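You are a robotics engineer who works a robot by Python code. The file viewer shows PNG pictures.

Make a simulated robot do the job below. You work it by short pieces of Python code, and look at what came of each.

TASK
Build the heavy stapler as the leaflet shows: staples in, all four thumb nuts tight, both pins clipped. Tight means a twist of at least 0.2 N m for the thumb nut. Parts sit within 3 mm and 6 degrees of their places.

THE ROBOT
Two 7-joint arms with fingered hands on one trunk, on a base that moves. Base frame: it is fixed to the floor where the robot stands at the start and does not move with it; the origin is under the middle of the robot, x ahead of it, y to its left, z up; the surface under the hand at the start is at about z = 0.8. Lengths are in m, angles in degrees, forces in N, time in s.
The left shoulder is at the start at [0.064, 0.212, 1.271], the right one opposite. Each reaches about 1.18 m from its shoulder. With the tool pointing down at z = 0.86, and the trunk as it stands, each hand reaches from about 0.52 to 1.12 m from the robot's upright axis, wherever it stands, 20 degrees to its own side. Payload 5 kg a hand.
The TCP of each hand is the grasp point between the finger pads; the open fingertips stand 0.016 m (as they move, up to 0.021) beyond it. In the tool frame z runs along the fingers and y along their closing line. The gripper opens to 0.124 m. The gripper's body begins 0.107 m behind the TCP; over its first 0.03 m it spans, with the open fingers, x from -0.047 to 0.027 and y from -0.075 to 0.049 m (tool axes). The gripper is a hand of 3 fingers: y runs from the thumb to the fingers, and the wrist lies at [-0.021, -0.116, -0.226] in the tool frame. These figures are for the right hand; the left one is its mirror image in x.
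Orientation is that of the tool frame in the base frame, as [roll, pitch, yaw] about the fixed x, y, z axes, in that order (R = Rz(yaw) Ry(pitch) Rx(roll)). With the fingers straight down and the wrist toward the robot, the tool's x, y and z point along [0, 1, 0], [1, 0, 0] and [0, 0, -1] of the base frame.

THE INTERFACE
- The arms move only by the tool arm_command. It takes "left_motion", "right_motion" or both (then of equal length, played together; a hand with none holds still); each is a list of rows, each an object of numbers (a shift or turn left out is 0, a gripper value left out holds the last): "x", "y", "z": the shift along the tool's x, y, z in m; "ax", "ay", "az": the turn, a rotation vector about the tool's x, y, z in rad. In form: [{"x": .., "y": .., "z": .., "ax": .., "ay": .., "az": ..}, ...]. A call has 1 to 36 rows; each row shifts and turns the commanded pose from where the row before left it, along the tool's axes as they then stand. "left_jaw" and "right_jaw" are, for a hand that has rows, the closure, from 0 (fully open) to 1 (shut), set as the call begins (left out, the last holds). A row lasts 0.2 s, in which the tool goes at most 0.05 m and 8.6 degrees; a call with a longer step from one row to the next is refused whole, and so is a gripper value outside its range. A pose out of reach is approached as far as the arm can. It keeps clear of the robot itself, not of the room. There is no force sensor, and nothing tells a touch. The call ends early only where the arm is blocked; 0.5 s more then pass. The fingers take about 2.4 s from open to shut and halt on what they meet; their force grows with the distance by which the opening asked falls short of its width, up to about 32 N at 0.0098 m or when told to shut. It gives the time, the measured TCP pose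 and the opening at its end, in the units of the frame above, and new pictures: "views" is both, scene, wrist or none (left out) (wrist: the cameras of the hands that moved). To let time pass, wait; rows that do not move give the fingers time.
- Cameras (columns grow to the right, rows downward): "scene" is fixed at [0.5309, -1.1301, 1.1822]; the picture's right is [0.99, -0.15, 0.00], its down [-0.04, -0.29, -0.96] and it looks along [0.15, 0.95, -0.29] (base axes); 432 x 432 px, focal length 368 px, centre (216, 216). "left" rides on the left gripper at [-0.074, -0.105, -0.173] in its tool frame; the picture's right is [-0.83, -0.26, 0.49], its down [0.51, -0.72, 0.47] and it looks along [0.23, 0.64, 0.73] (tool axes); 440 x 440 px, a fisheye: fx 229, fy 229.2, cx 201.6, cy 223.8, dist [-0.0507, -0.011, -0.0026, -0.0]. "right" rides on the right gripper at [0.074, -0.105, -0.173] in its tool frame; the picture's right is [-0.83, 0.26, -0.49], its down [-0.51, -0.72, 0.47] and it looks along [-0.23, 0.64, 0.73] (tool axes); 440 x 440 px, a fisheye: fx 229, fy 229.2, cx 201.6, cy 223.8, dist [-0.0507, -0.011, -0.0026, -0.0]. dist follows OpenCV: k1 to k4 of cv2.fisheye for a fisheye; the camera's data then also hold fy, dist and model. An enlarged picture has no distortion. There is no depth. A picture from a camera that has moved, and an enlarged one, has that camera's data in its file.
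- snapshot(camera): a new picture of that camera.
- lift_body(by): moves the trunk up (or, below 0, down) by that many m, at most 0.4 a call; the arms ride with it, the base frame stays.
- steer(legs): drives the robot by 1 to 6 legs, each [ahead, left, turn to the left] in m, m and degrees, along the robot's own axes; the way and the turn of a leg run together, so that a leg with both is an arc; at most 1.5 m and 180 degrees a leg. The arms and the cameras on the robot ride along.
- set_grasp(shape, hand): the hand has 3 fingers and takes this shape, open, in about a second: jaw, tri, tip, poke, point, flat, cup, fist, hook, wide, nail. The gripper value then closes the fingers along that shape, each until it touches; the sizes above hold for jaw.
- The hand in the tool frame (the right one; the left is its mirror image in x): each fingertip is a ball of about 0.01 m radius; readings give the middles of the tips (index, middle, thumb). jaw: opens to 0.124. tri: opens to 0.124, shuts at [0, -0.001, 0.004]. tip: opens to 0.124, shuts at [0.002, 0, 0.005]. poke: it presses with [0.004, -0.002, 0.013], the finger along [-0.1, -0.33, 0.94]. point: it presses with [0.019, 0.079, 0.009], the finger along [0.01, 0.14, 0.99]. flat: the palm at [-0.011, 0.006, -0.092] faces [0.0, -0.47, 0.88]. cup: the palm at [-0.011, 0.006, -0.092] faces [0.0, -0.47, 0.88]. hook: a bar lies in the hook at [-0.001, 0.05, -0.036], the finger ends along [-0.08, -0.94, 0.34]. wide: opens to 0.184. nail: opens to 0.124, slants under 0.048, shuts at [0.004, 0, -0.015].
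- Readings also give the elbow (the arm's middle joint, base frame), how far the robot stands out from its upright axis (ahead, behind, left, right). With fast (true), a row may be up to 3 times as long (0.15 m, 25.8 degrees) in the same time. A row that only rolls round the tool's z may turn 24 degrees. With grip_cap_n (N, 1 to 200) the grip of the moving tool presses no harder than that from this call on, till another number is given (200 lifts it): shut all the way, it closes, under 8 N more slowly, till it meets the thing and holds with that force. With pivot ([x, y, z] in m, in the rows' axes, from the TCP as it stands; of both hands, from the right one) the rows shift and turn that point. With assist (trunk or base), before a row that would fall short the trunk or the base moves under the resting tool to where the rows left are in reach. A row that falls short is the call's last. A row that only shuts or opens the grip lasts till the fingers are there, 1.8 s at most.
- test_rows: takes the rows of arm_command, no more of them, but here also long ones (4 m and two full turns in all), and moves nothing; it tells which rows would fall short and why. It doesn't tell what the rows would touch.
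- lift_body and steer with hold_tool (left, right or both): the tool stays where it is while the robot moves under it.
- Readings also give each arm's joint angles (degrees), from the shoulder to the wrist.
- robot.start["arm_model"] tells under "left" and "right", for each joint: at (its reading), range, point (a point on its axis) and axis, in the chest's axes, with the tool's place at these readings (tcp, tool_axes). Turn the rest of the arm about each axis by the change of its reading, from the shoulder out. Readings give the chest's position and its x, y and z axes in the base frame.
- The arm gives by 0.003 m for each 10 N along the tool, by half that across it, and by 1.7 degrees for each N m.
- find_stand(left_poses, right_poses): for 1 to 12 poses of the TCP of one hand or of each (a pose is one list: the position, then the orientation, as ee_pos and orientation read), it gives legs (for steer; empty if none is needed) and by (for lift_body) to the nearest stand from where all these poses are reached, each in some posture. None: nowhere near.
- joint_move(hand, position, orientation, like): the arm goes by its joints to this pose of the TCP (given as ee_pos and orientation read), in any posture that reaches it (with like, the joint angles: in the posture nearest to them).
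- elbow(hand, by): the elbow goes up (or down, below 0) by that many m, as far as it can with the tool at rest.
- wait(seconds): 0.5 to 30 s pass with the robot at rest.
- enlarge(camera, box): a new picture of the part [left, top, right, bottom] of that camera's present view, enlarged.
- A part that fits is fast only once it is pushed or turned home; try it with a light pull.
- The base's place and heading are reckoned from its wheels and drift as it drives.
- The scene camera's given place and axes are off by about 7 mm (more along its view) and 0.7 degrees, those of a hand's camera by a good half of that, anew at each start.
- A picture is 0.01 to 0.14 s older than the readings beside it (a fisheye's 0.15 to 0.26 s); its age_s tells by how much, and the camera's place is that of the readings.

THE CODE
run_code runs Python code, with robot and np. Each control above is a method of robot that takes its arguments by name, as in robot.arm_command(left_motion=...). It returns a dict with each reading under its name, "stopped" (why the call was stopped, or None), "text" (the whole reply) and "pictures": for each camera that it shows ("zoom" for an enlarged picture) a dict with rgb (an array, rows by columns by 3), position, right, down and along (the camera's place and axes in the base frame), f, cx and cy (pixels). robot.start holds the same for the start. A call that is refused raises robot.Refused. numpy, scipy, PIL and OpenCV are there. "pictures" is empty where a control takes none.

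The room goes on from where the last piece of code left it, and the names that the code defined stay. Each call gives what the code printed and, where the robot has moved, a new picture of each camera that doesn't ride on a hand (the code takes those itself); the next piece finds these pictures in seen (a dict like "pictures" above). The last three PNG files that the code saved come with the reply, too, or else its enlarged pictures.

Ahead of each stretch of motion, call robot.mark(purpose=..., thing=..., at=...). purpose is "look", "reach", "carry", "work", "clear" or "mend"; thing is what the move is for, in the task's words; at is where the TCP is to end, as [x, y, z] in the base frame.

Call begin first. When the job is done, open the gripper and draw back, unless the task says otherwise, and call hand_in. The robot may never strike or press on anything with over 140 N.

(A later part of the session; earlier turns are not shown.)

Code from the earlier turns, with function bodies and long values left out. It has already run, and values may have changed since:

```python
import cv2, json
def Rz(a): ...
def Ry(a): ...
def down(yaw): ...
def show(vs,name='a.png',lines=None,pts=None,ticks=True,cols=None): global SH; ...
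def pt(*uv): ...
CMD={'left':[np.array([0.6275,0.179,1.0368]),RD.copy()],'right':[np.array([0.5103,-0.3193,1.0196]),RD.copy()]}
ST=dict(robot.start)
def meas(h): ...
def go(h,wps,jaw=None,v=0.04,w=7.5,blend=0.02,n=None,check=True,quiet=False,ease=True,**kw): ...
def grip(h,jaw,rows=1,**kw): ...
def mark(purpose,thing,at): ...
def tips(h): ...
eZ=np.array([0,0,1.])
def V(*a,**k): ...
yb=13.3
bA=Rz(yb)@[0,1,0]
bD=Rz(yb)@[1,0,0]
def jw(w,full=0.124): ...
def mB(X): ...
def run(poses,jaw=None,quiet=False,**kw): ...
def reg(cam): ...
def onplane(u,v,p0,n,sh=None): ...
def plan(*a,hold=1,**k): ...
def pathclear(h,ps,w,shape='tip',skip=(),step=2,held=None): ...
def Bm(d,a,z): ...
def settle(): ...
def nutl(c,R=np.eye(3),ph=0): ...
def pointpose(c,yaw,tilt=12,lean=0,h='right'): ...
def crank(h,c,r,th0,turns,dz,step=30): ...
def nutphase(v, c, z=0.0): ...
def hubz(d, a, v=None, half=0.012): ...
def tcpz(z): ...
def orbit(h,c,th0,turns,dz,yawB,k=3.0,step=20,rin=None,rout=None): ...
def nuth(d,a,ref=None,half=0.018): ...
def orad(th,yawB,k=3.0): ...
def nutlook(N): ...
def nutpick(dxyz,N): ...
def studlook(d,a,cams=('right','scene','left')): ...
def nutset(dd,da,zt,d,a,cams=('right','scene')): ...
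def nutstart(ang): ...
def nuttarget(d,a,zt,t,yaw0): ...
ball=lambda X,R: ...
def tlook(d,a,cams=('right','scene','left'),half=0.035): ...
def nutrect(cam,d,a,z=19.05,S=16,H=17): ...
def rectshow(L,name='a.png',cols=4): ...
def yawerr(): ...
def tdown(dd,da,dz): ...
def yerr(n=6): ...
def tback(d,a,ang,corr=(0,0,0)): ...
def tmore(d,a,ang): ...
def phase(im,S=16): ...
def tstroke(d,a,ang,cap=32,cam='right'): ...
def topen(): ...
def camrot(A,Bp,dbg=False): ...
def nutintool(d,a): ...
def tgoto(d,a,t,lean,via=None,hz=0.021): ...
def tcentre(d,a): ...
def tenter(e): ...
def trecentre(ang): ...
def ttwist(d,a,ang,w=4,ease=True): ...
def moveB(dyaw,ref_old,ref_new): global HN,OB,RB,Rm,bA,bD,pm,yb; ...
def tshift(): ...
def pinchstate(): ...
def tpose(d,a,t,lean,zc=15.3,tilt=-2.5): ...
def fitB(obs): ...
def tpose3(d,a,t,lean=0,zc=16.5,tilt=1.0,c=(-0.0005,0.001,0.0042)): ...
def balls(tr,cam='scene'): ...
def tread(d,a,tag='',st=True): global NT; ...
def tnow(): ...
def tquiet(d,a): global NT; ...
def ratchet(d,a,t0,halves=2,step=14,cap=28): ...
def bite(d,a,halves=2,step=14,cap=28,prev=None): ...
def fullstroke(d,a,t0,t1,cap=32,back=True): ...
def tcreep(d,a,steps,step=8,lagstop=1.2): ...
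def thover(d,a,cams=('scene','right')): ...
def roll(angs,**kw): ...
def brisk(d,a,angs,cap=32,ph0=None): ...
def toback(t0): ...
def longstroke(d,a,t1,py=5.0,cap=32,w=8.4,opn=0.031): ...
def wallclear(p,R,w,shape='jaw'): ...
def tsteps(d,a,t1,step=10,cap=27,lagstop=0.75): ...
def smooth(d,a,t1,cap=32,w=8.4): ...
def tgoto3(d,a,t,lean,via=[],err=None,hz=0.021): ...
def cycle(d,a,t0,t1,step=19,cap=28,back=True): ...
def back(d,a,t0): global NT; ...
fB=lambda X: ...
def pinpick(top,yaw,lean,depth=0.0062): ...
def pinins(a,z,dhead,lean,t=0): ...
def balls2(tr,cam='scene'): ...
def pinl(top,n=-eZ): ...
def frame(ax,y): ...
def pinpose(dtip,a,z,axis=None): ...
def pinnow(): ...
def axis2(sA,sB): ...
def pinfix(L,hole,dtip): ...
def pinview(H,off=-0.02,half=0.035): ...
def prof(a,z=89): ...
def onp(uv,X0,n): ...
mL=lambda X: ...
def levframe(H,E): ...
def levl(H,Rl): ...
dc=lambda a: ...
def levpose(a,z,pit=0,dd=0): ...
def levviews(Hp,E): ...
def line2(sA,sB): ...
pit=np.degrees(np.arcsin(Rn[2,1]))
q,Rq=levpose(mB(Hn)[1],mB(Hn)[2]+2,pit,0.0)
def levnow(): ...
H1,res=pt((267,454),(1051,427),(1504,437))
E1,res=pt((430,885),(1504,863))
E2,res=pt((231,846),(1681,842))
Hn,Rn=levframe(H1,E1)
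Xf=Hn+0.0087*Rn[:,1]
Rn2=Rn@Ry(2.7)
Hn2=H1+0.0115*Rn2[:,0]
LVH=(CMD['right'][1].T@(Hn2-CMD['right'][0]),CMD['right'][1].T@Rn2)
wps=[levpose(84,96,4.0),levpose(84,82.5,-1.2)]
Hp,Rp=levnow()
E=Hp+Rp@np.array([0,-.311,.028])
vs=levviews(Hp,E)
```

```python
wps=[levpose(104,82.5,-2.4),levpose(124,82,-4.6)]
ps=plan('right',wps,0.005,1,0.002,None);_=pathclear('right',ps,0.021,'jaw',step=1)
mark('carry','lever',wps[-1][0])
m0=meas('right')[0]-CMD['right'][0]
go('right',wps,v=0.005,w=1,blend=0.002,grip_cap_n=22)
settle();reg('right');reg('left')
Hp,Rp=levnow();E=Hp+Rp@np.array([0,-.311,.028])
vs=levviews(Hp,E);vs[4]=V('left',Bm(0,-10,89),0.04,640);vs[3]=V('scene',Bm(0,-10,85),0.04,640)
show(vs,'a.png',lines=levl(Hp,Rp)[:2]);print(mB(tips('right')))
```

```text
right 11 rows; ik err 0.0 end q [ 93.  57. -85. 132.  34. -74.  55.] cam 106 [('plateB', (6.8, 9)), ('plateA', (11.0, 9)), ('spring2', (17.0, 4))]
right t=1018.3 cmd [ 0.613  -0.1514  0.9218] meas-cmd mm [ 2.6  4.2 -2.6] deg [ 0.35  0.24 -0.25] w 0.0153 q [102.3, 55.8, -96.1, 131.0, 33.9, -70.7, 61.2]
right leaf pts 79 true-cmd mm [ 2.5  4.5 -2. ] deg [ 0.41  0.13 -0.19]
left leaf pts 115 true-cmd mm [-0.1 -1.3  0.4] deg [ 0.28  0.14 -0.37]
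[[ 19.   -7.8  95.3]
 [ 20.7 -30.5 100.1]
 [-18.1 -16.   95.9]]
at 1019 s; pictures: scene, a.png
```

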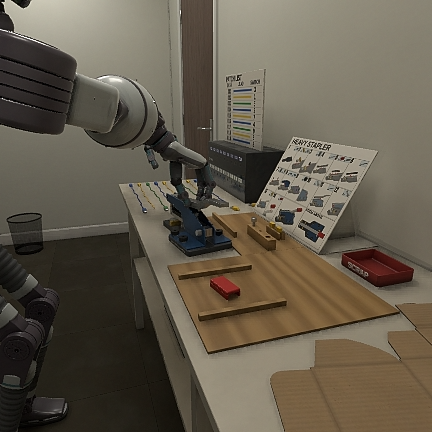

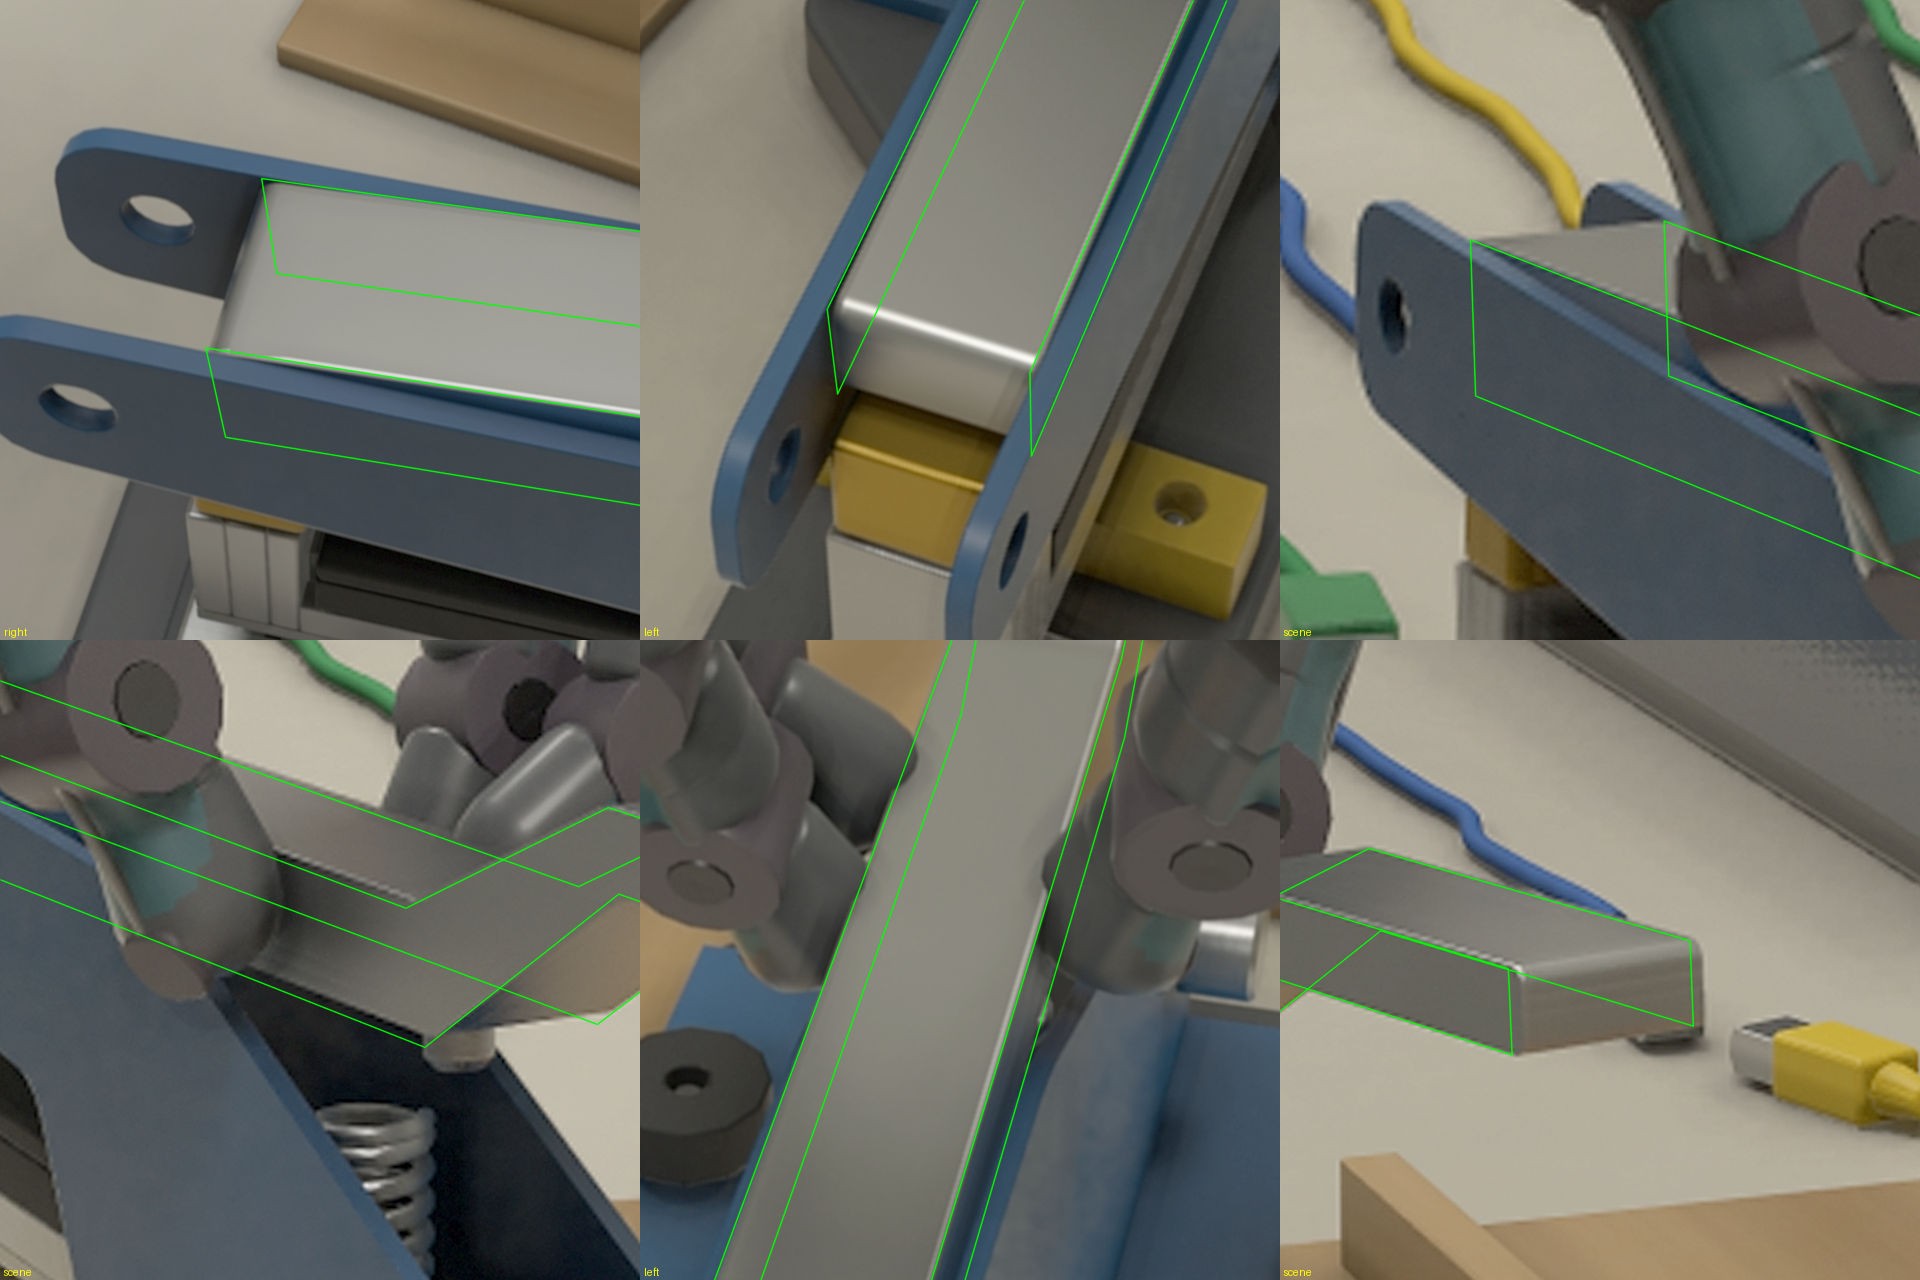

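```python
pg=onplane(460,1066,Bm(0.5,0,0),bD);print('peg bottom',mB(pg),'in lever',((pg-Hp)@Rp*1000).round(1))
q,Rq=levpose(124.3,79.3,-4.6,-0.5)
mark('carry','lever',q)
go('right',[(q,Rq)],v=0.0015,grip_cap_n=22,quiet=True)
grip('right',1.0,rows=5,grip_cap_n=4.5)
Hp,Rp=levnow();E=Hp+Rp@np.array([0,-.311,.028])
vs=[V('left',Hp,0.035,640),V('scene',Bm(0,-10,85),0.04,640),V('scene',E,0.04,640)]
show(vs,'a.png',lines=levl(Hp,Rp)[:2]);print(mB(tips('right')))
```

```text
peg bottom [  0.5 -49.1  81.6] in lever [   0.  -172.5  -14.3]
right t=1021.4 cmd [ 0.6124 -0.1513  0.9191] meas-cmd mm [ 2.2  4.6 -2.8] deg [ 0.48  0.19 -0.33] w 0.0168 q [102.0, 55.8, -96.2, 131.1, 33.5, -70.7, 61.4]
[[ 20.   -6.5  92.3]
 [ 19.6 -30.2  97. ]
 [-20.3 -14.7  92.4]]
at 1021 s; pictures: scene, a.png
```

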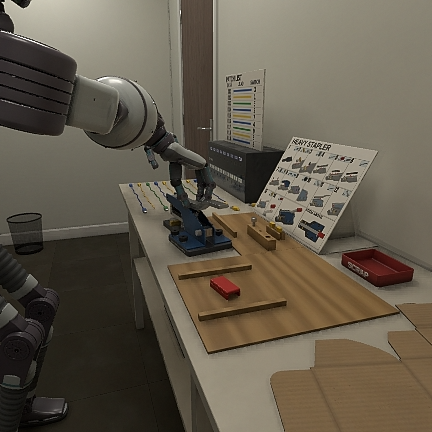

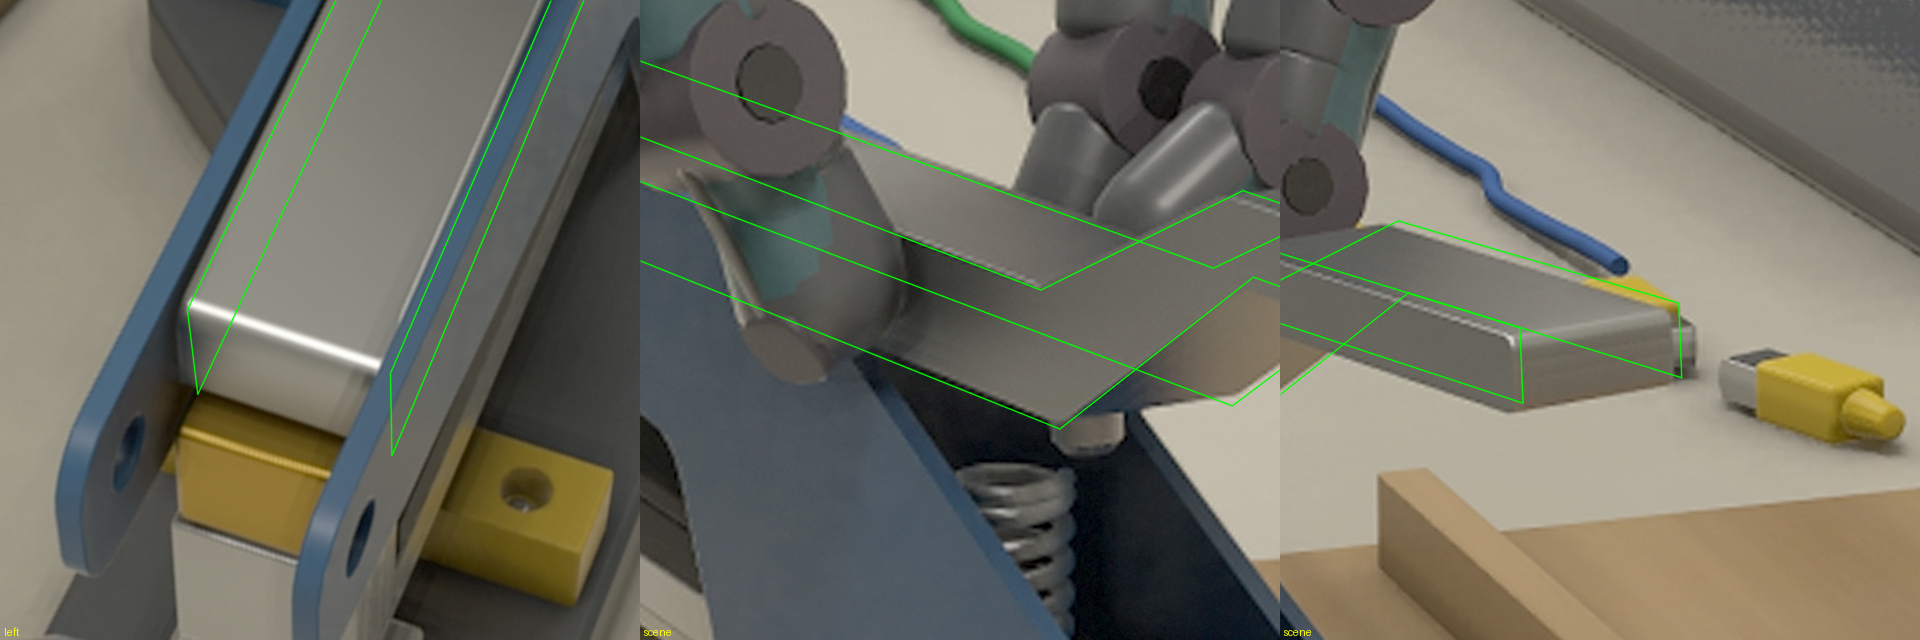

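```python
grip('right',1.0,rows=6,grip_cap_n=2)
vs=[V('left',Hp,0.035,640),V('scene',Bm(0,-10,85),0.04,640),V('scene',E,0.04,640)]
show(vs,'a.png',lines=levl(Hp,Rp)[:2]);print(mB(tips('right')))
```

```text
right t=1022.9 cmd [ 0.6124 -0.1513  0.9191] meas-cmd mm [ 2.2  4.6 -2.7] deg [ 0.39  0.15 -0.23] w 0.0172 q [102.0, 55.8, -96.2, 131.1, 33.5, -70.7, 61.4]
[[ 19.6  -5.6  91.4]
 [ 20.7 -30.1  97. ]
 [-20.3 -14.7  92.5]]
at 1023 s; pictures: scene, a.png
```

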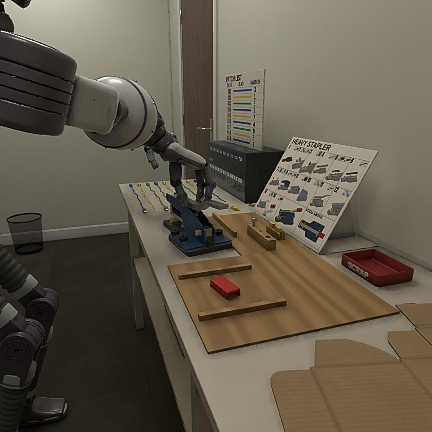

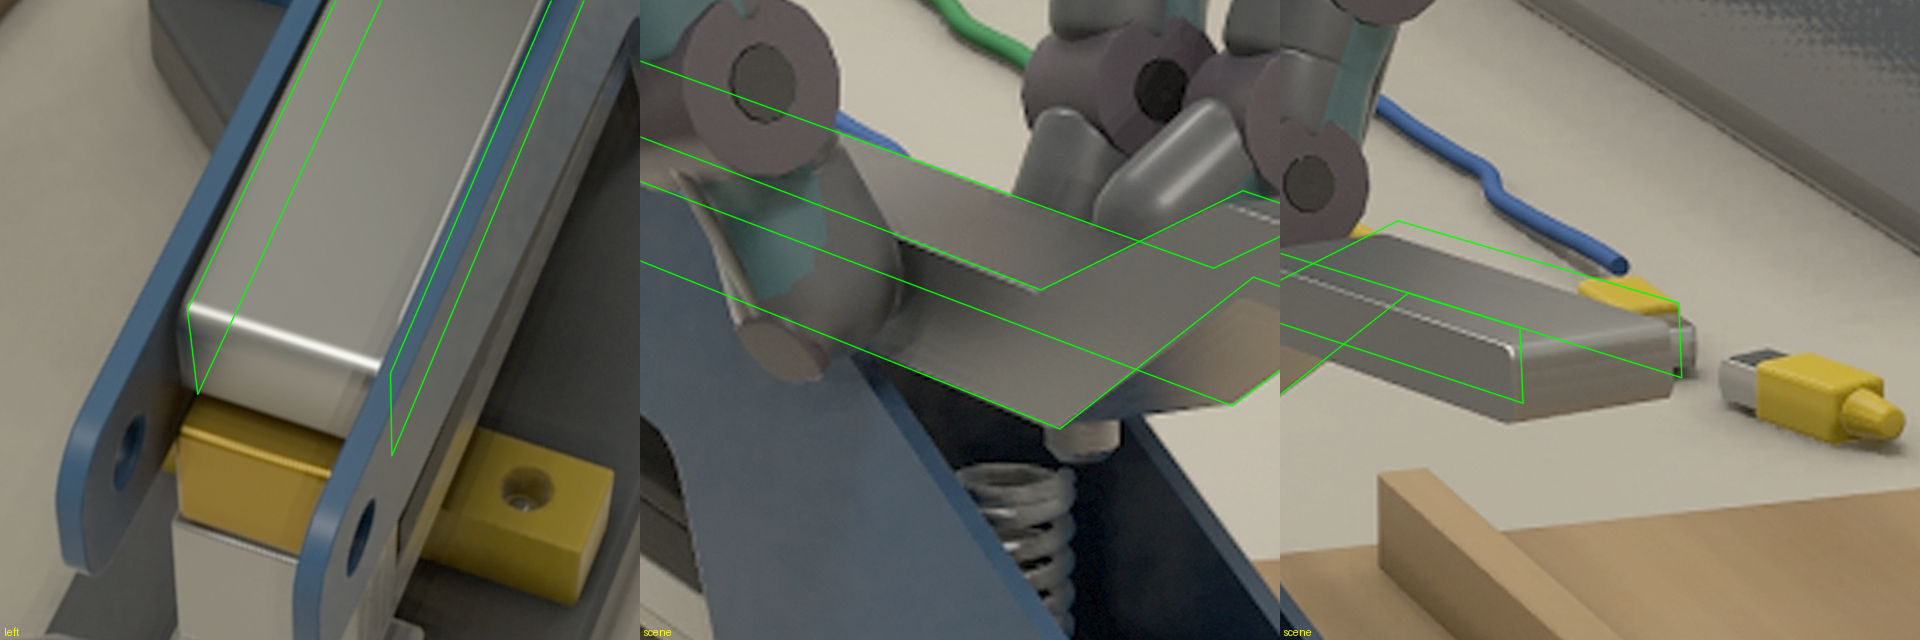

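```python
Rg=down(yb+0.29);off=np.array([0.001,0.003,-0.002])
Gt=Bm(0.6,124-205,78.5+8+6)
mark('reach','lever',Gt)
p,R=CMD['right']
ps=[(p,R)]*3+plan('right',[(p-0.02*bA+0.001*eZ,R),(Gt-off,Rg)],0.015,3,0.01,None)
run({'right':ps},{'right':jw(0.036)},grip_cap_n=20)
settle();reg('right');reg('left')
Hp,Rp=Bm(-0.4,124,78.5),Rz(yb+0.29);E=Hp+Rp@np.array([0,-.311,.028])
vs=[V('left',Hp,0.035,640),V('right',Hp,0.035,640),V('scene',Bm(0,-50,75),0.04,640),V('right',E,0.04,640),V('left',Bm(0,-70,85),0.04,640),V('scene',E,0.04,640)]
show(vs,'a.png',lines=levl(Hp,Rp)[:2],pts=tips('right'));print(mB(tips('right')))
```

```text
right t=1026.3 cmd [ 0.6366 -0.2128  0.9128] meas-cmd mm [ 1.   5.5 -1.3] deg [ 0.26 -0.12 -0.26] w 0.0351 q [103.1, 65.0, -94.9, 124.3, 48.5, -53.6, 51.9]
right leaf pts 98 true-cmd mm [ 2.   4.6 -0.9] deg [ 0.26 -0.12 -0.15]
left leaf pts 115 true-cmd mm [-0.4 -1.3  1. ] deg [ 0.28  0.2  -0.34]
[[ 29.3 -69.7  88.4]
 [ 29.1 -94.6  88.1]
 [-28.1 -78.3  88.6]]
at 1027 s; pictures: scene, a.png
```

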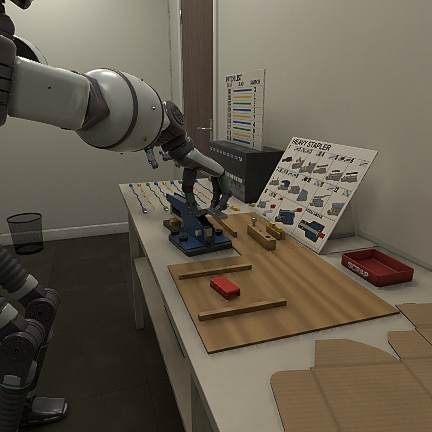

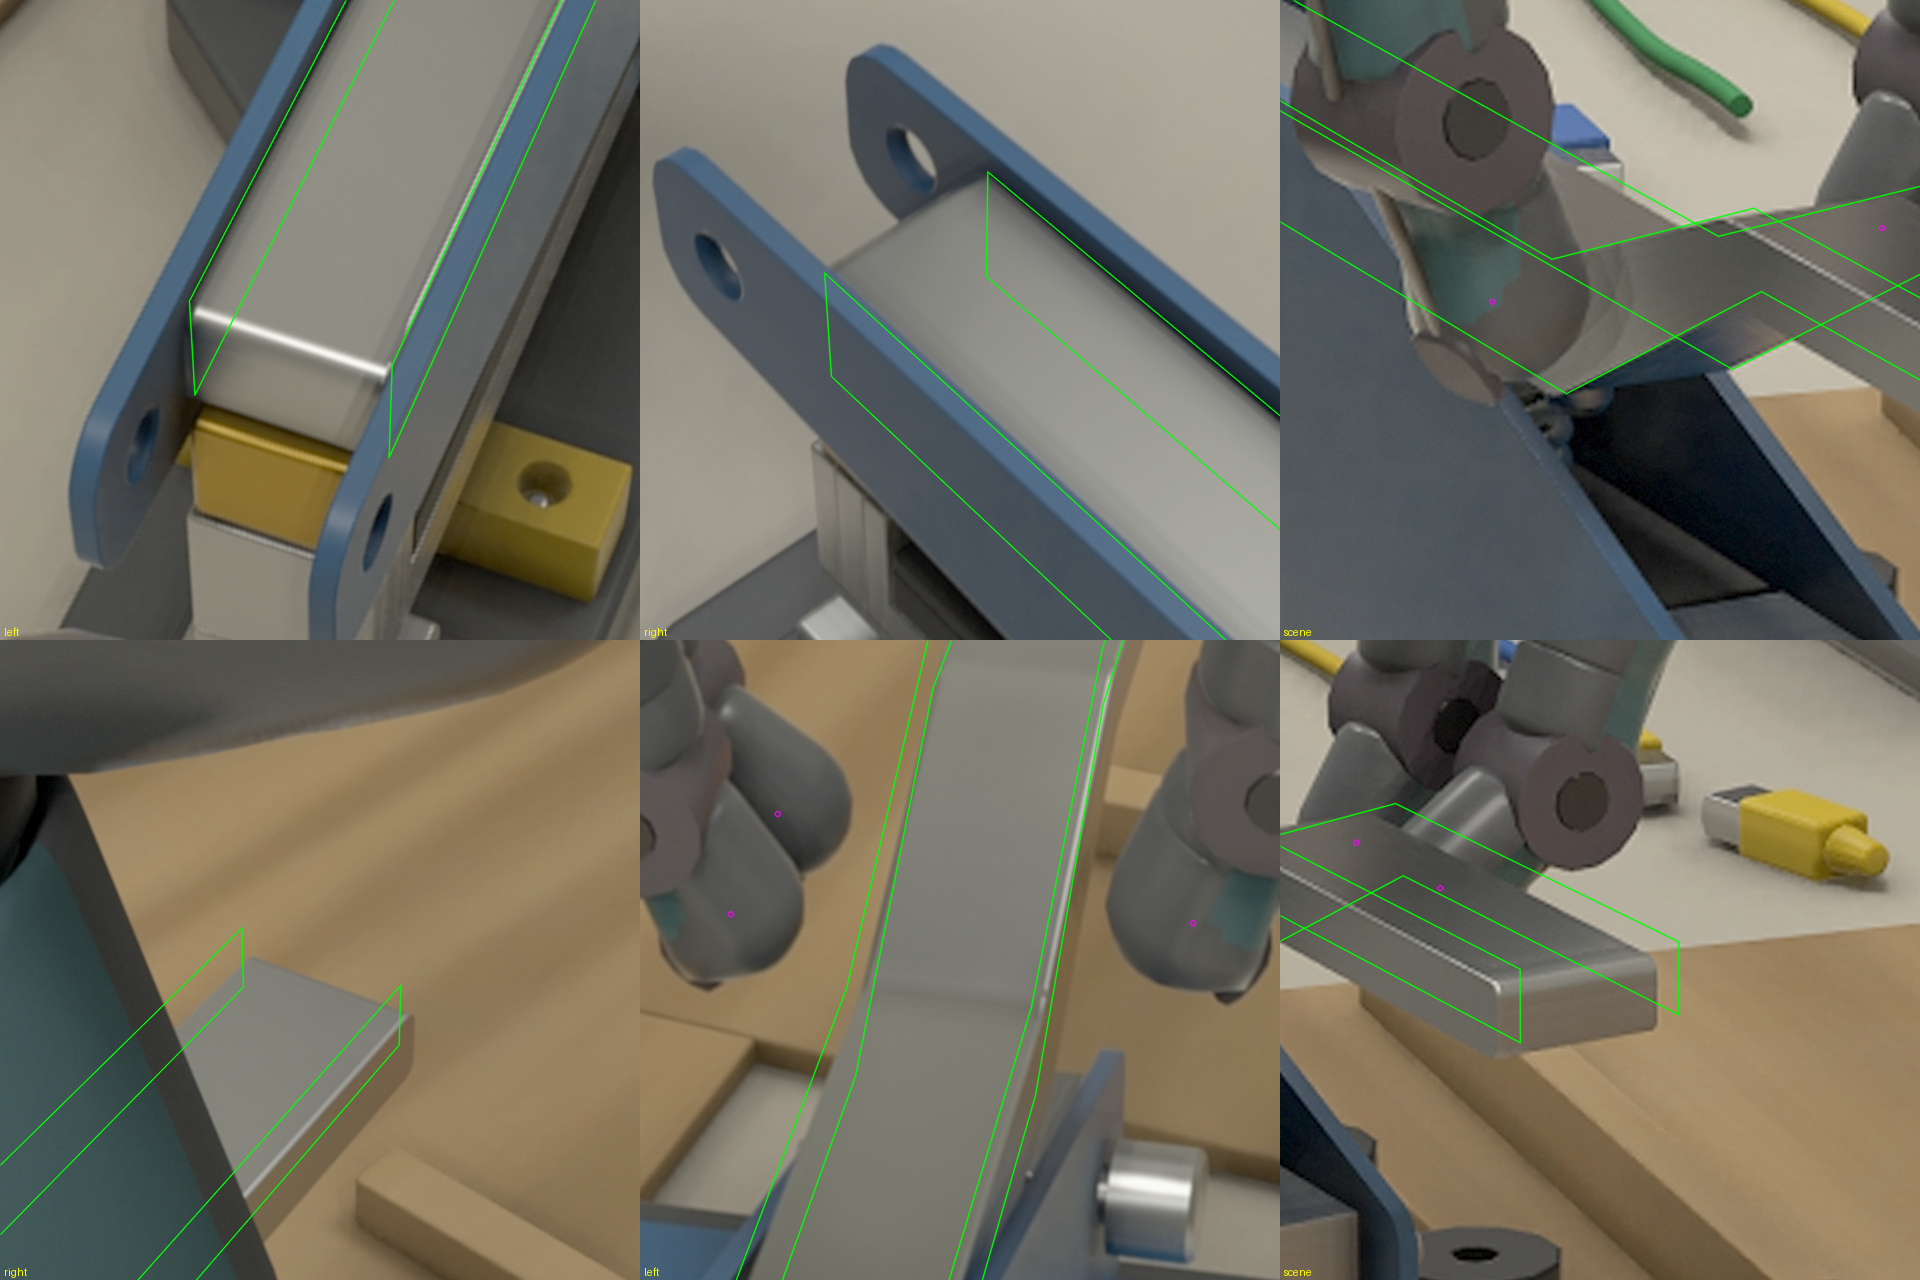

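```python
HF,res=pt((377,531),(718,265));print('near hole',mB(HF),res)
HF2,res=pt((143,446),(912,159));print('far hole',mB(HF2),res)
E1,res=pt((410,1015),(1498,985));print('end',mB(E1),res)
print('front top edge',mB(pt((195,312),(985,182))[0]),pt((195,312),(985,182))[1])
grip('right',1.0,grip_cap_n=18)
settle();reg('right')
vs=[V('left',Hp,0.035,640),V('right',Hp,0.035,640),V('scene',Bm(0,-50,75),0.04,640),V('right',E,0.04,640),V('left',Bm(0,-70,85),0.04,640),V('scene',E,0.04,640)]
show(vs,'a.png',lines=levl(Hp,Rp)[:2],pts=tips('right'));print(mB(tips('right')))
```

```text
near hole [-16.  147.4  78.8] [0.0, 0.0]
far hole [ 11.1 146.3  78.5] [0.0001, 0.0001]
end [ -12.6 -185.2  104.8] [0.0002, 0.0002]
front top edge [ 10.6 132.8  85.7] [0.0001, 0.0001]
right t=1028.2 cmd [ 0.6366 -0.2128  0.9128] meas-cmd mm [ 1.2  5.7 -1.1] deg [ 0.26 -0.12 -0.26] w 0.0196 q [103.1, 65.0, -94.9, 124.3, 48.5, -53.7, 52.0]
right leaf pts 98 true-cmd mm [ 1.8  4.6 -1.4] deg [ 0.25 -0.12 -0.15]
[[ 17.8 -70.1  87.9]
 [ 18.5 -94.5  88.9]
 [-19.1 -78.1  90.2]]
at 1029 s; pictures: scene, a.png
```

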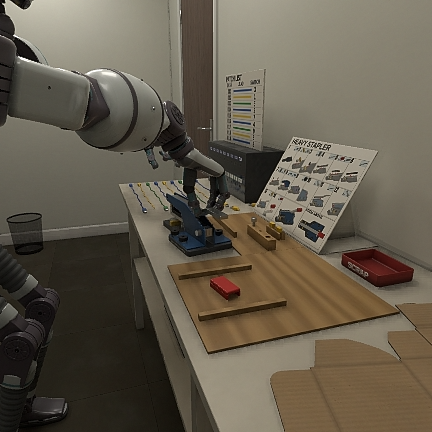

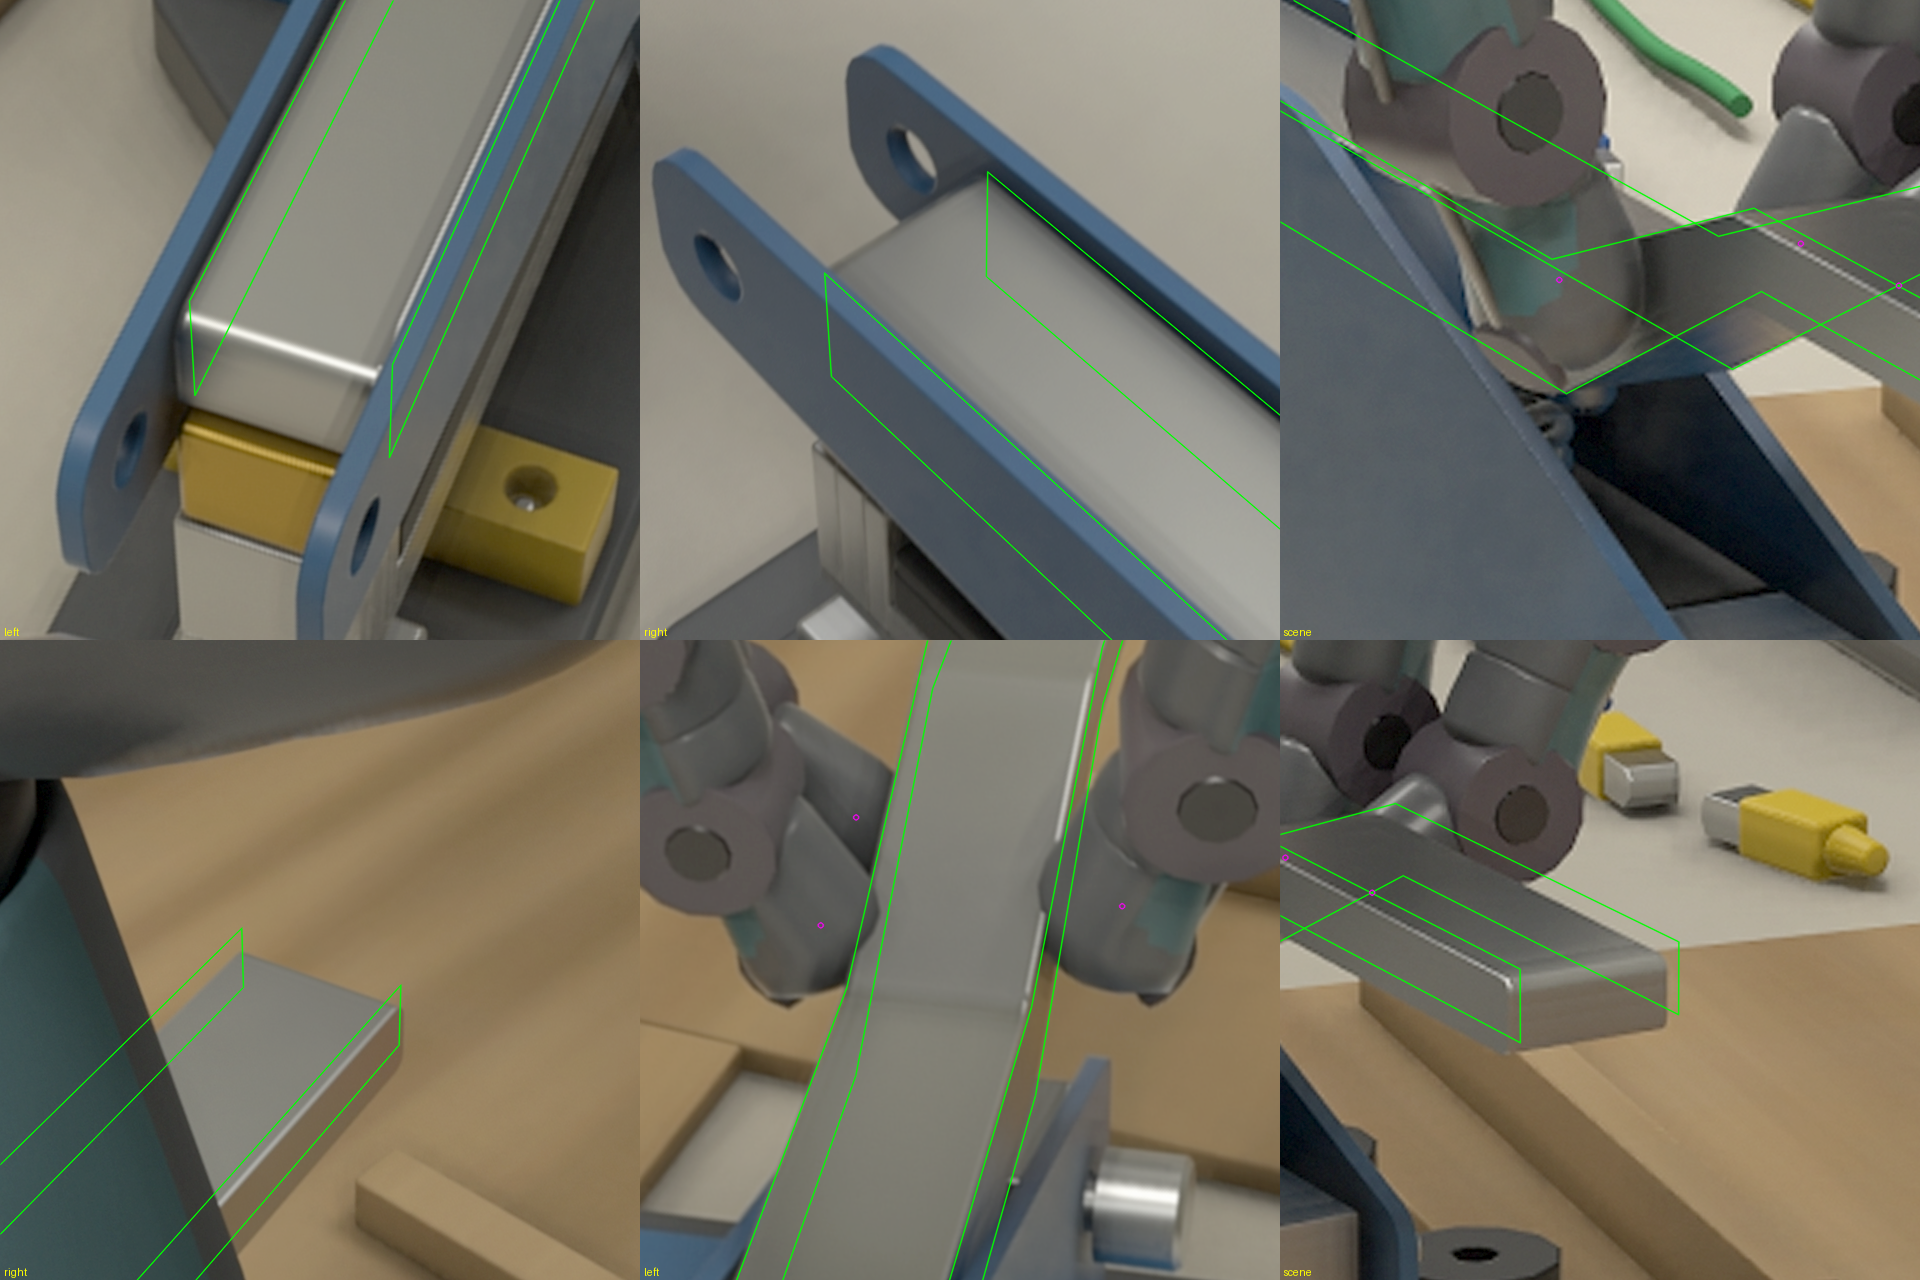

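```python
p,R=CMD['right'];piv=Bm(0,133,70)
def about(p,R,piv,axis,deg):
    D=cv2.Rodrigues(np.asarray(axis)*np.radians(deg))[0];return piv+D@(p-piv),D@R
p_lv,R_lv=p.copy(),R.copy()
q1,R1=about(p,R,piv,bD,-3.0);sl=Rz(yb+0.29)[:,1]
wps=[(q1+0.0005*eZ,R1,0.004),(q1+0.0215*sl-0.0005*bD,R1,0.003)]
print(mB(q1)-mB(p))
mark('carry','lever',wps[-1][0])
go('right',wps,w=1.2,blend=0.003,grip_cap_n=18)
settle();reg('right');reg('left')
vs=[V('left',Bm(-8,147,78),0.025,640),V('right',Bm(-8,147,78),0.025,640),V('scene',Bm(-8,147,78),0.025,640),V('scene',Bm(0,-27,72),0.03,640),V('right',E+0.02*bA+0.016*eZ,0.04,640),V('scene',E+0.02*bA+0.016*eZ,0.04,640)]
show(vs,'a.png');print(mB(tips('right')))
```

```text
[ 0.   1.6 11.3]
right t=1031.3 cmd [ 0.628  -0.1913  0.9241] meas-cmd mm [ 0.9  2.7 -0.6] deg [ 0.38  0.13 -0.46] w 0.0189 q [104.1, 62.6, -95.0, 126.8, 45.9, -59.2, 55.2]
right leaf pts 95 true-cmd mm [ 2.1  2.5 -0. ] deg [ 0.37  0.14 -0.32]
left leaf pts 115 true-cmd mm [ 0.  -1.3  0.3] deg [ 0.28  0.16 -0.37]
[[ 14.9 -50.9  99.8]
 [ 16.8 -74.2 102. ]
 [-20.8 -57.6 102.5]]
at 1032 s; pictures: scene, a.png
```

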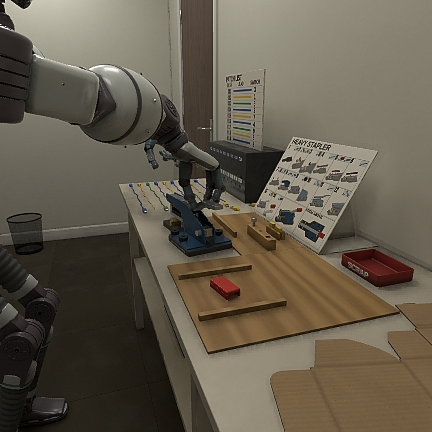

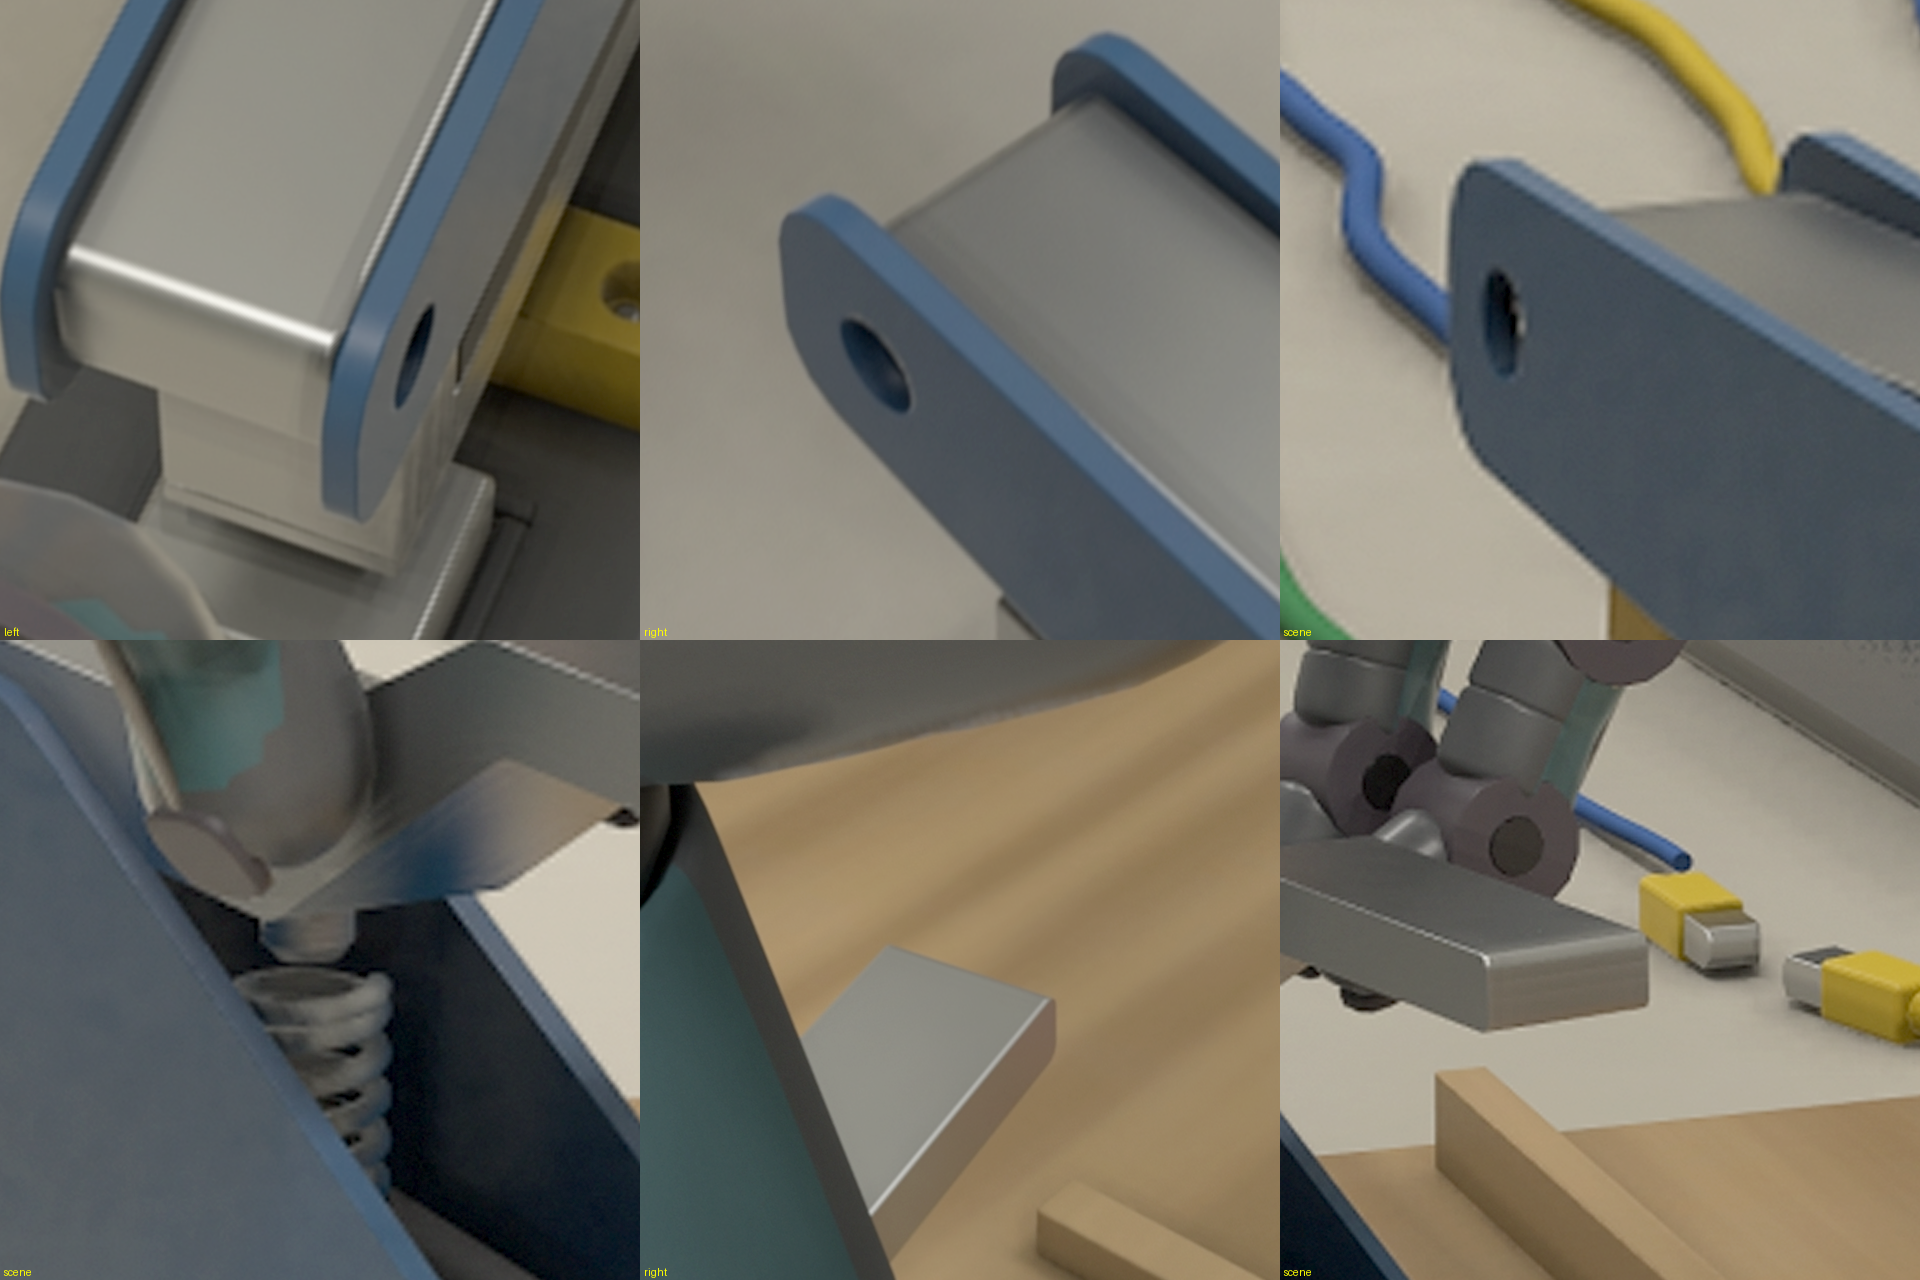

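```python
HF,res=pt((415,356),(875,366),(1504,322));print('near hole',mB(HF),res)
X,res=pt((72,252),(1096,100));print('front top edge',mB(X),res)
E1,res=pt((1051,1000),(1487,958));print('end',mB(E1),res)
print('peg',mB(onplane(307,957,Bm(-1,0,0),bD)),'spring',mB(onplane(313,986,Bm(-0.8,0,0),bD)))
```

```text
near hole [-16.  147.5  78.4] [0.0001, 0.0001, 0.0002]
front top edge [ 10.5 152.6  85.3] [0.0003, 0.0003]
end [ -13.2 -163.7  123.8] [0.0002, 0.0002]
peg [ -1.  -26.3  72.2] spring [ -0.8 -27.2  69.6]
at 1032 s; pictures: none, as the robot has not moved
```

```python
p,R=CMD['right']
q1,R1=about(p,R,Bm(0,137,70),bD,3.0)
q1=q1-0.0008*eZ+0.0003*bD
mark('carry','lever',q1+0.0015*sl)
go('right',[(q1+0.0004*sl,R1,0.0025),(q1+0.0018*sl,R1,0.0008)],w=0.8,blend=0.0003,grip_cap_n=18)
settle();reg('right');reg('left')
vs=[V('left',Bm(-8,147,78),0.025,640),V('right',Bm(-8,147,78),0.025,640),V('scene',Bm(-8,147,78),0.025,640),V('scene',Bm(0,-27,72),0.03,640),V('right',E+0.02*bA,0.04,640),V('scene',E+0.02*bA,0.04,640)]
show(vs,'a.png');print(mB(tips('right')))
```

```text
right t=1033.7 cmd [ 0.6282 -0.191   0.9129] meas-cmd mm [ 1.6  4.8 -0.7] deg [ 0.15  0.16 -0.46] w 0.0189 q [102.5, 63.1, -94.8, 125.7, 46.7, -56.0, 55.1]
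right leaf pts 97 true-cmd mm [ 1.7  3.7 -1. ] deg [ 0.13  0.11 -0.29]
left leaf pts 115 true-cmd mm [-0.  -1.3  0.4] deg [ 0.28  0.15 -0.36]
[[ 16.6 -48.6  88.9]
 [ 17.9 -72.1  89. ]
 [-19.1 -55.5  91.3]]
at 1034 s; pictures: scene, a.png
```

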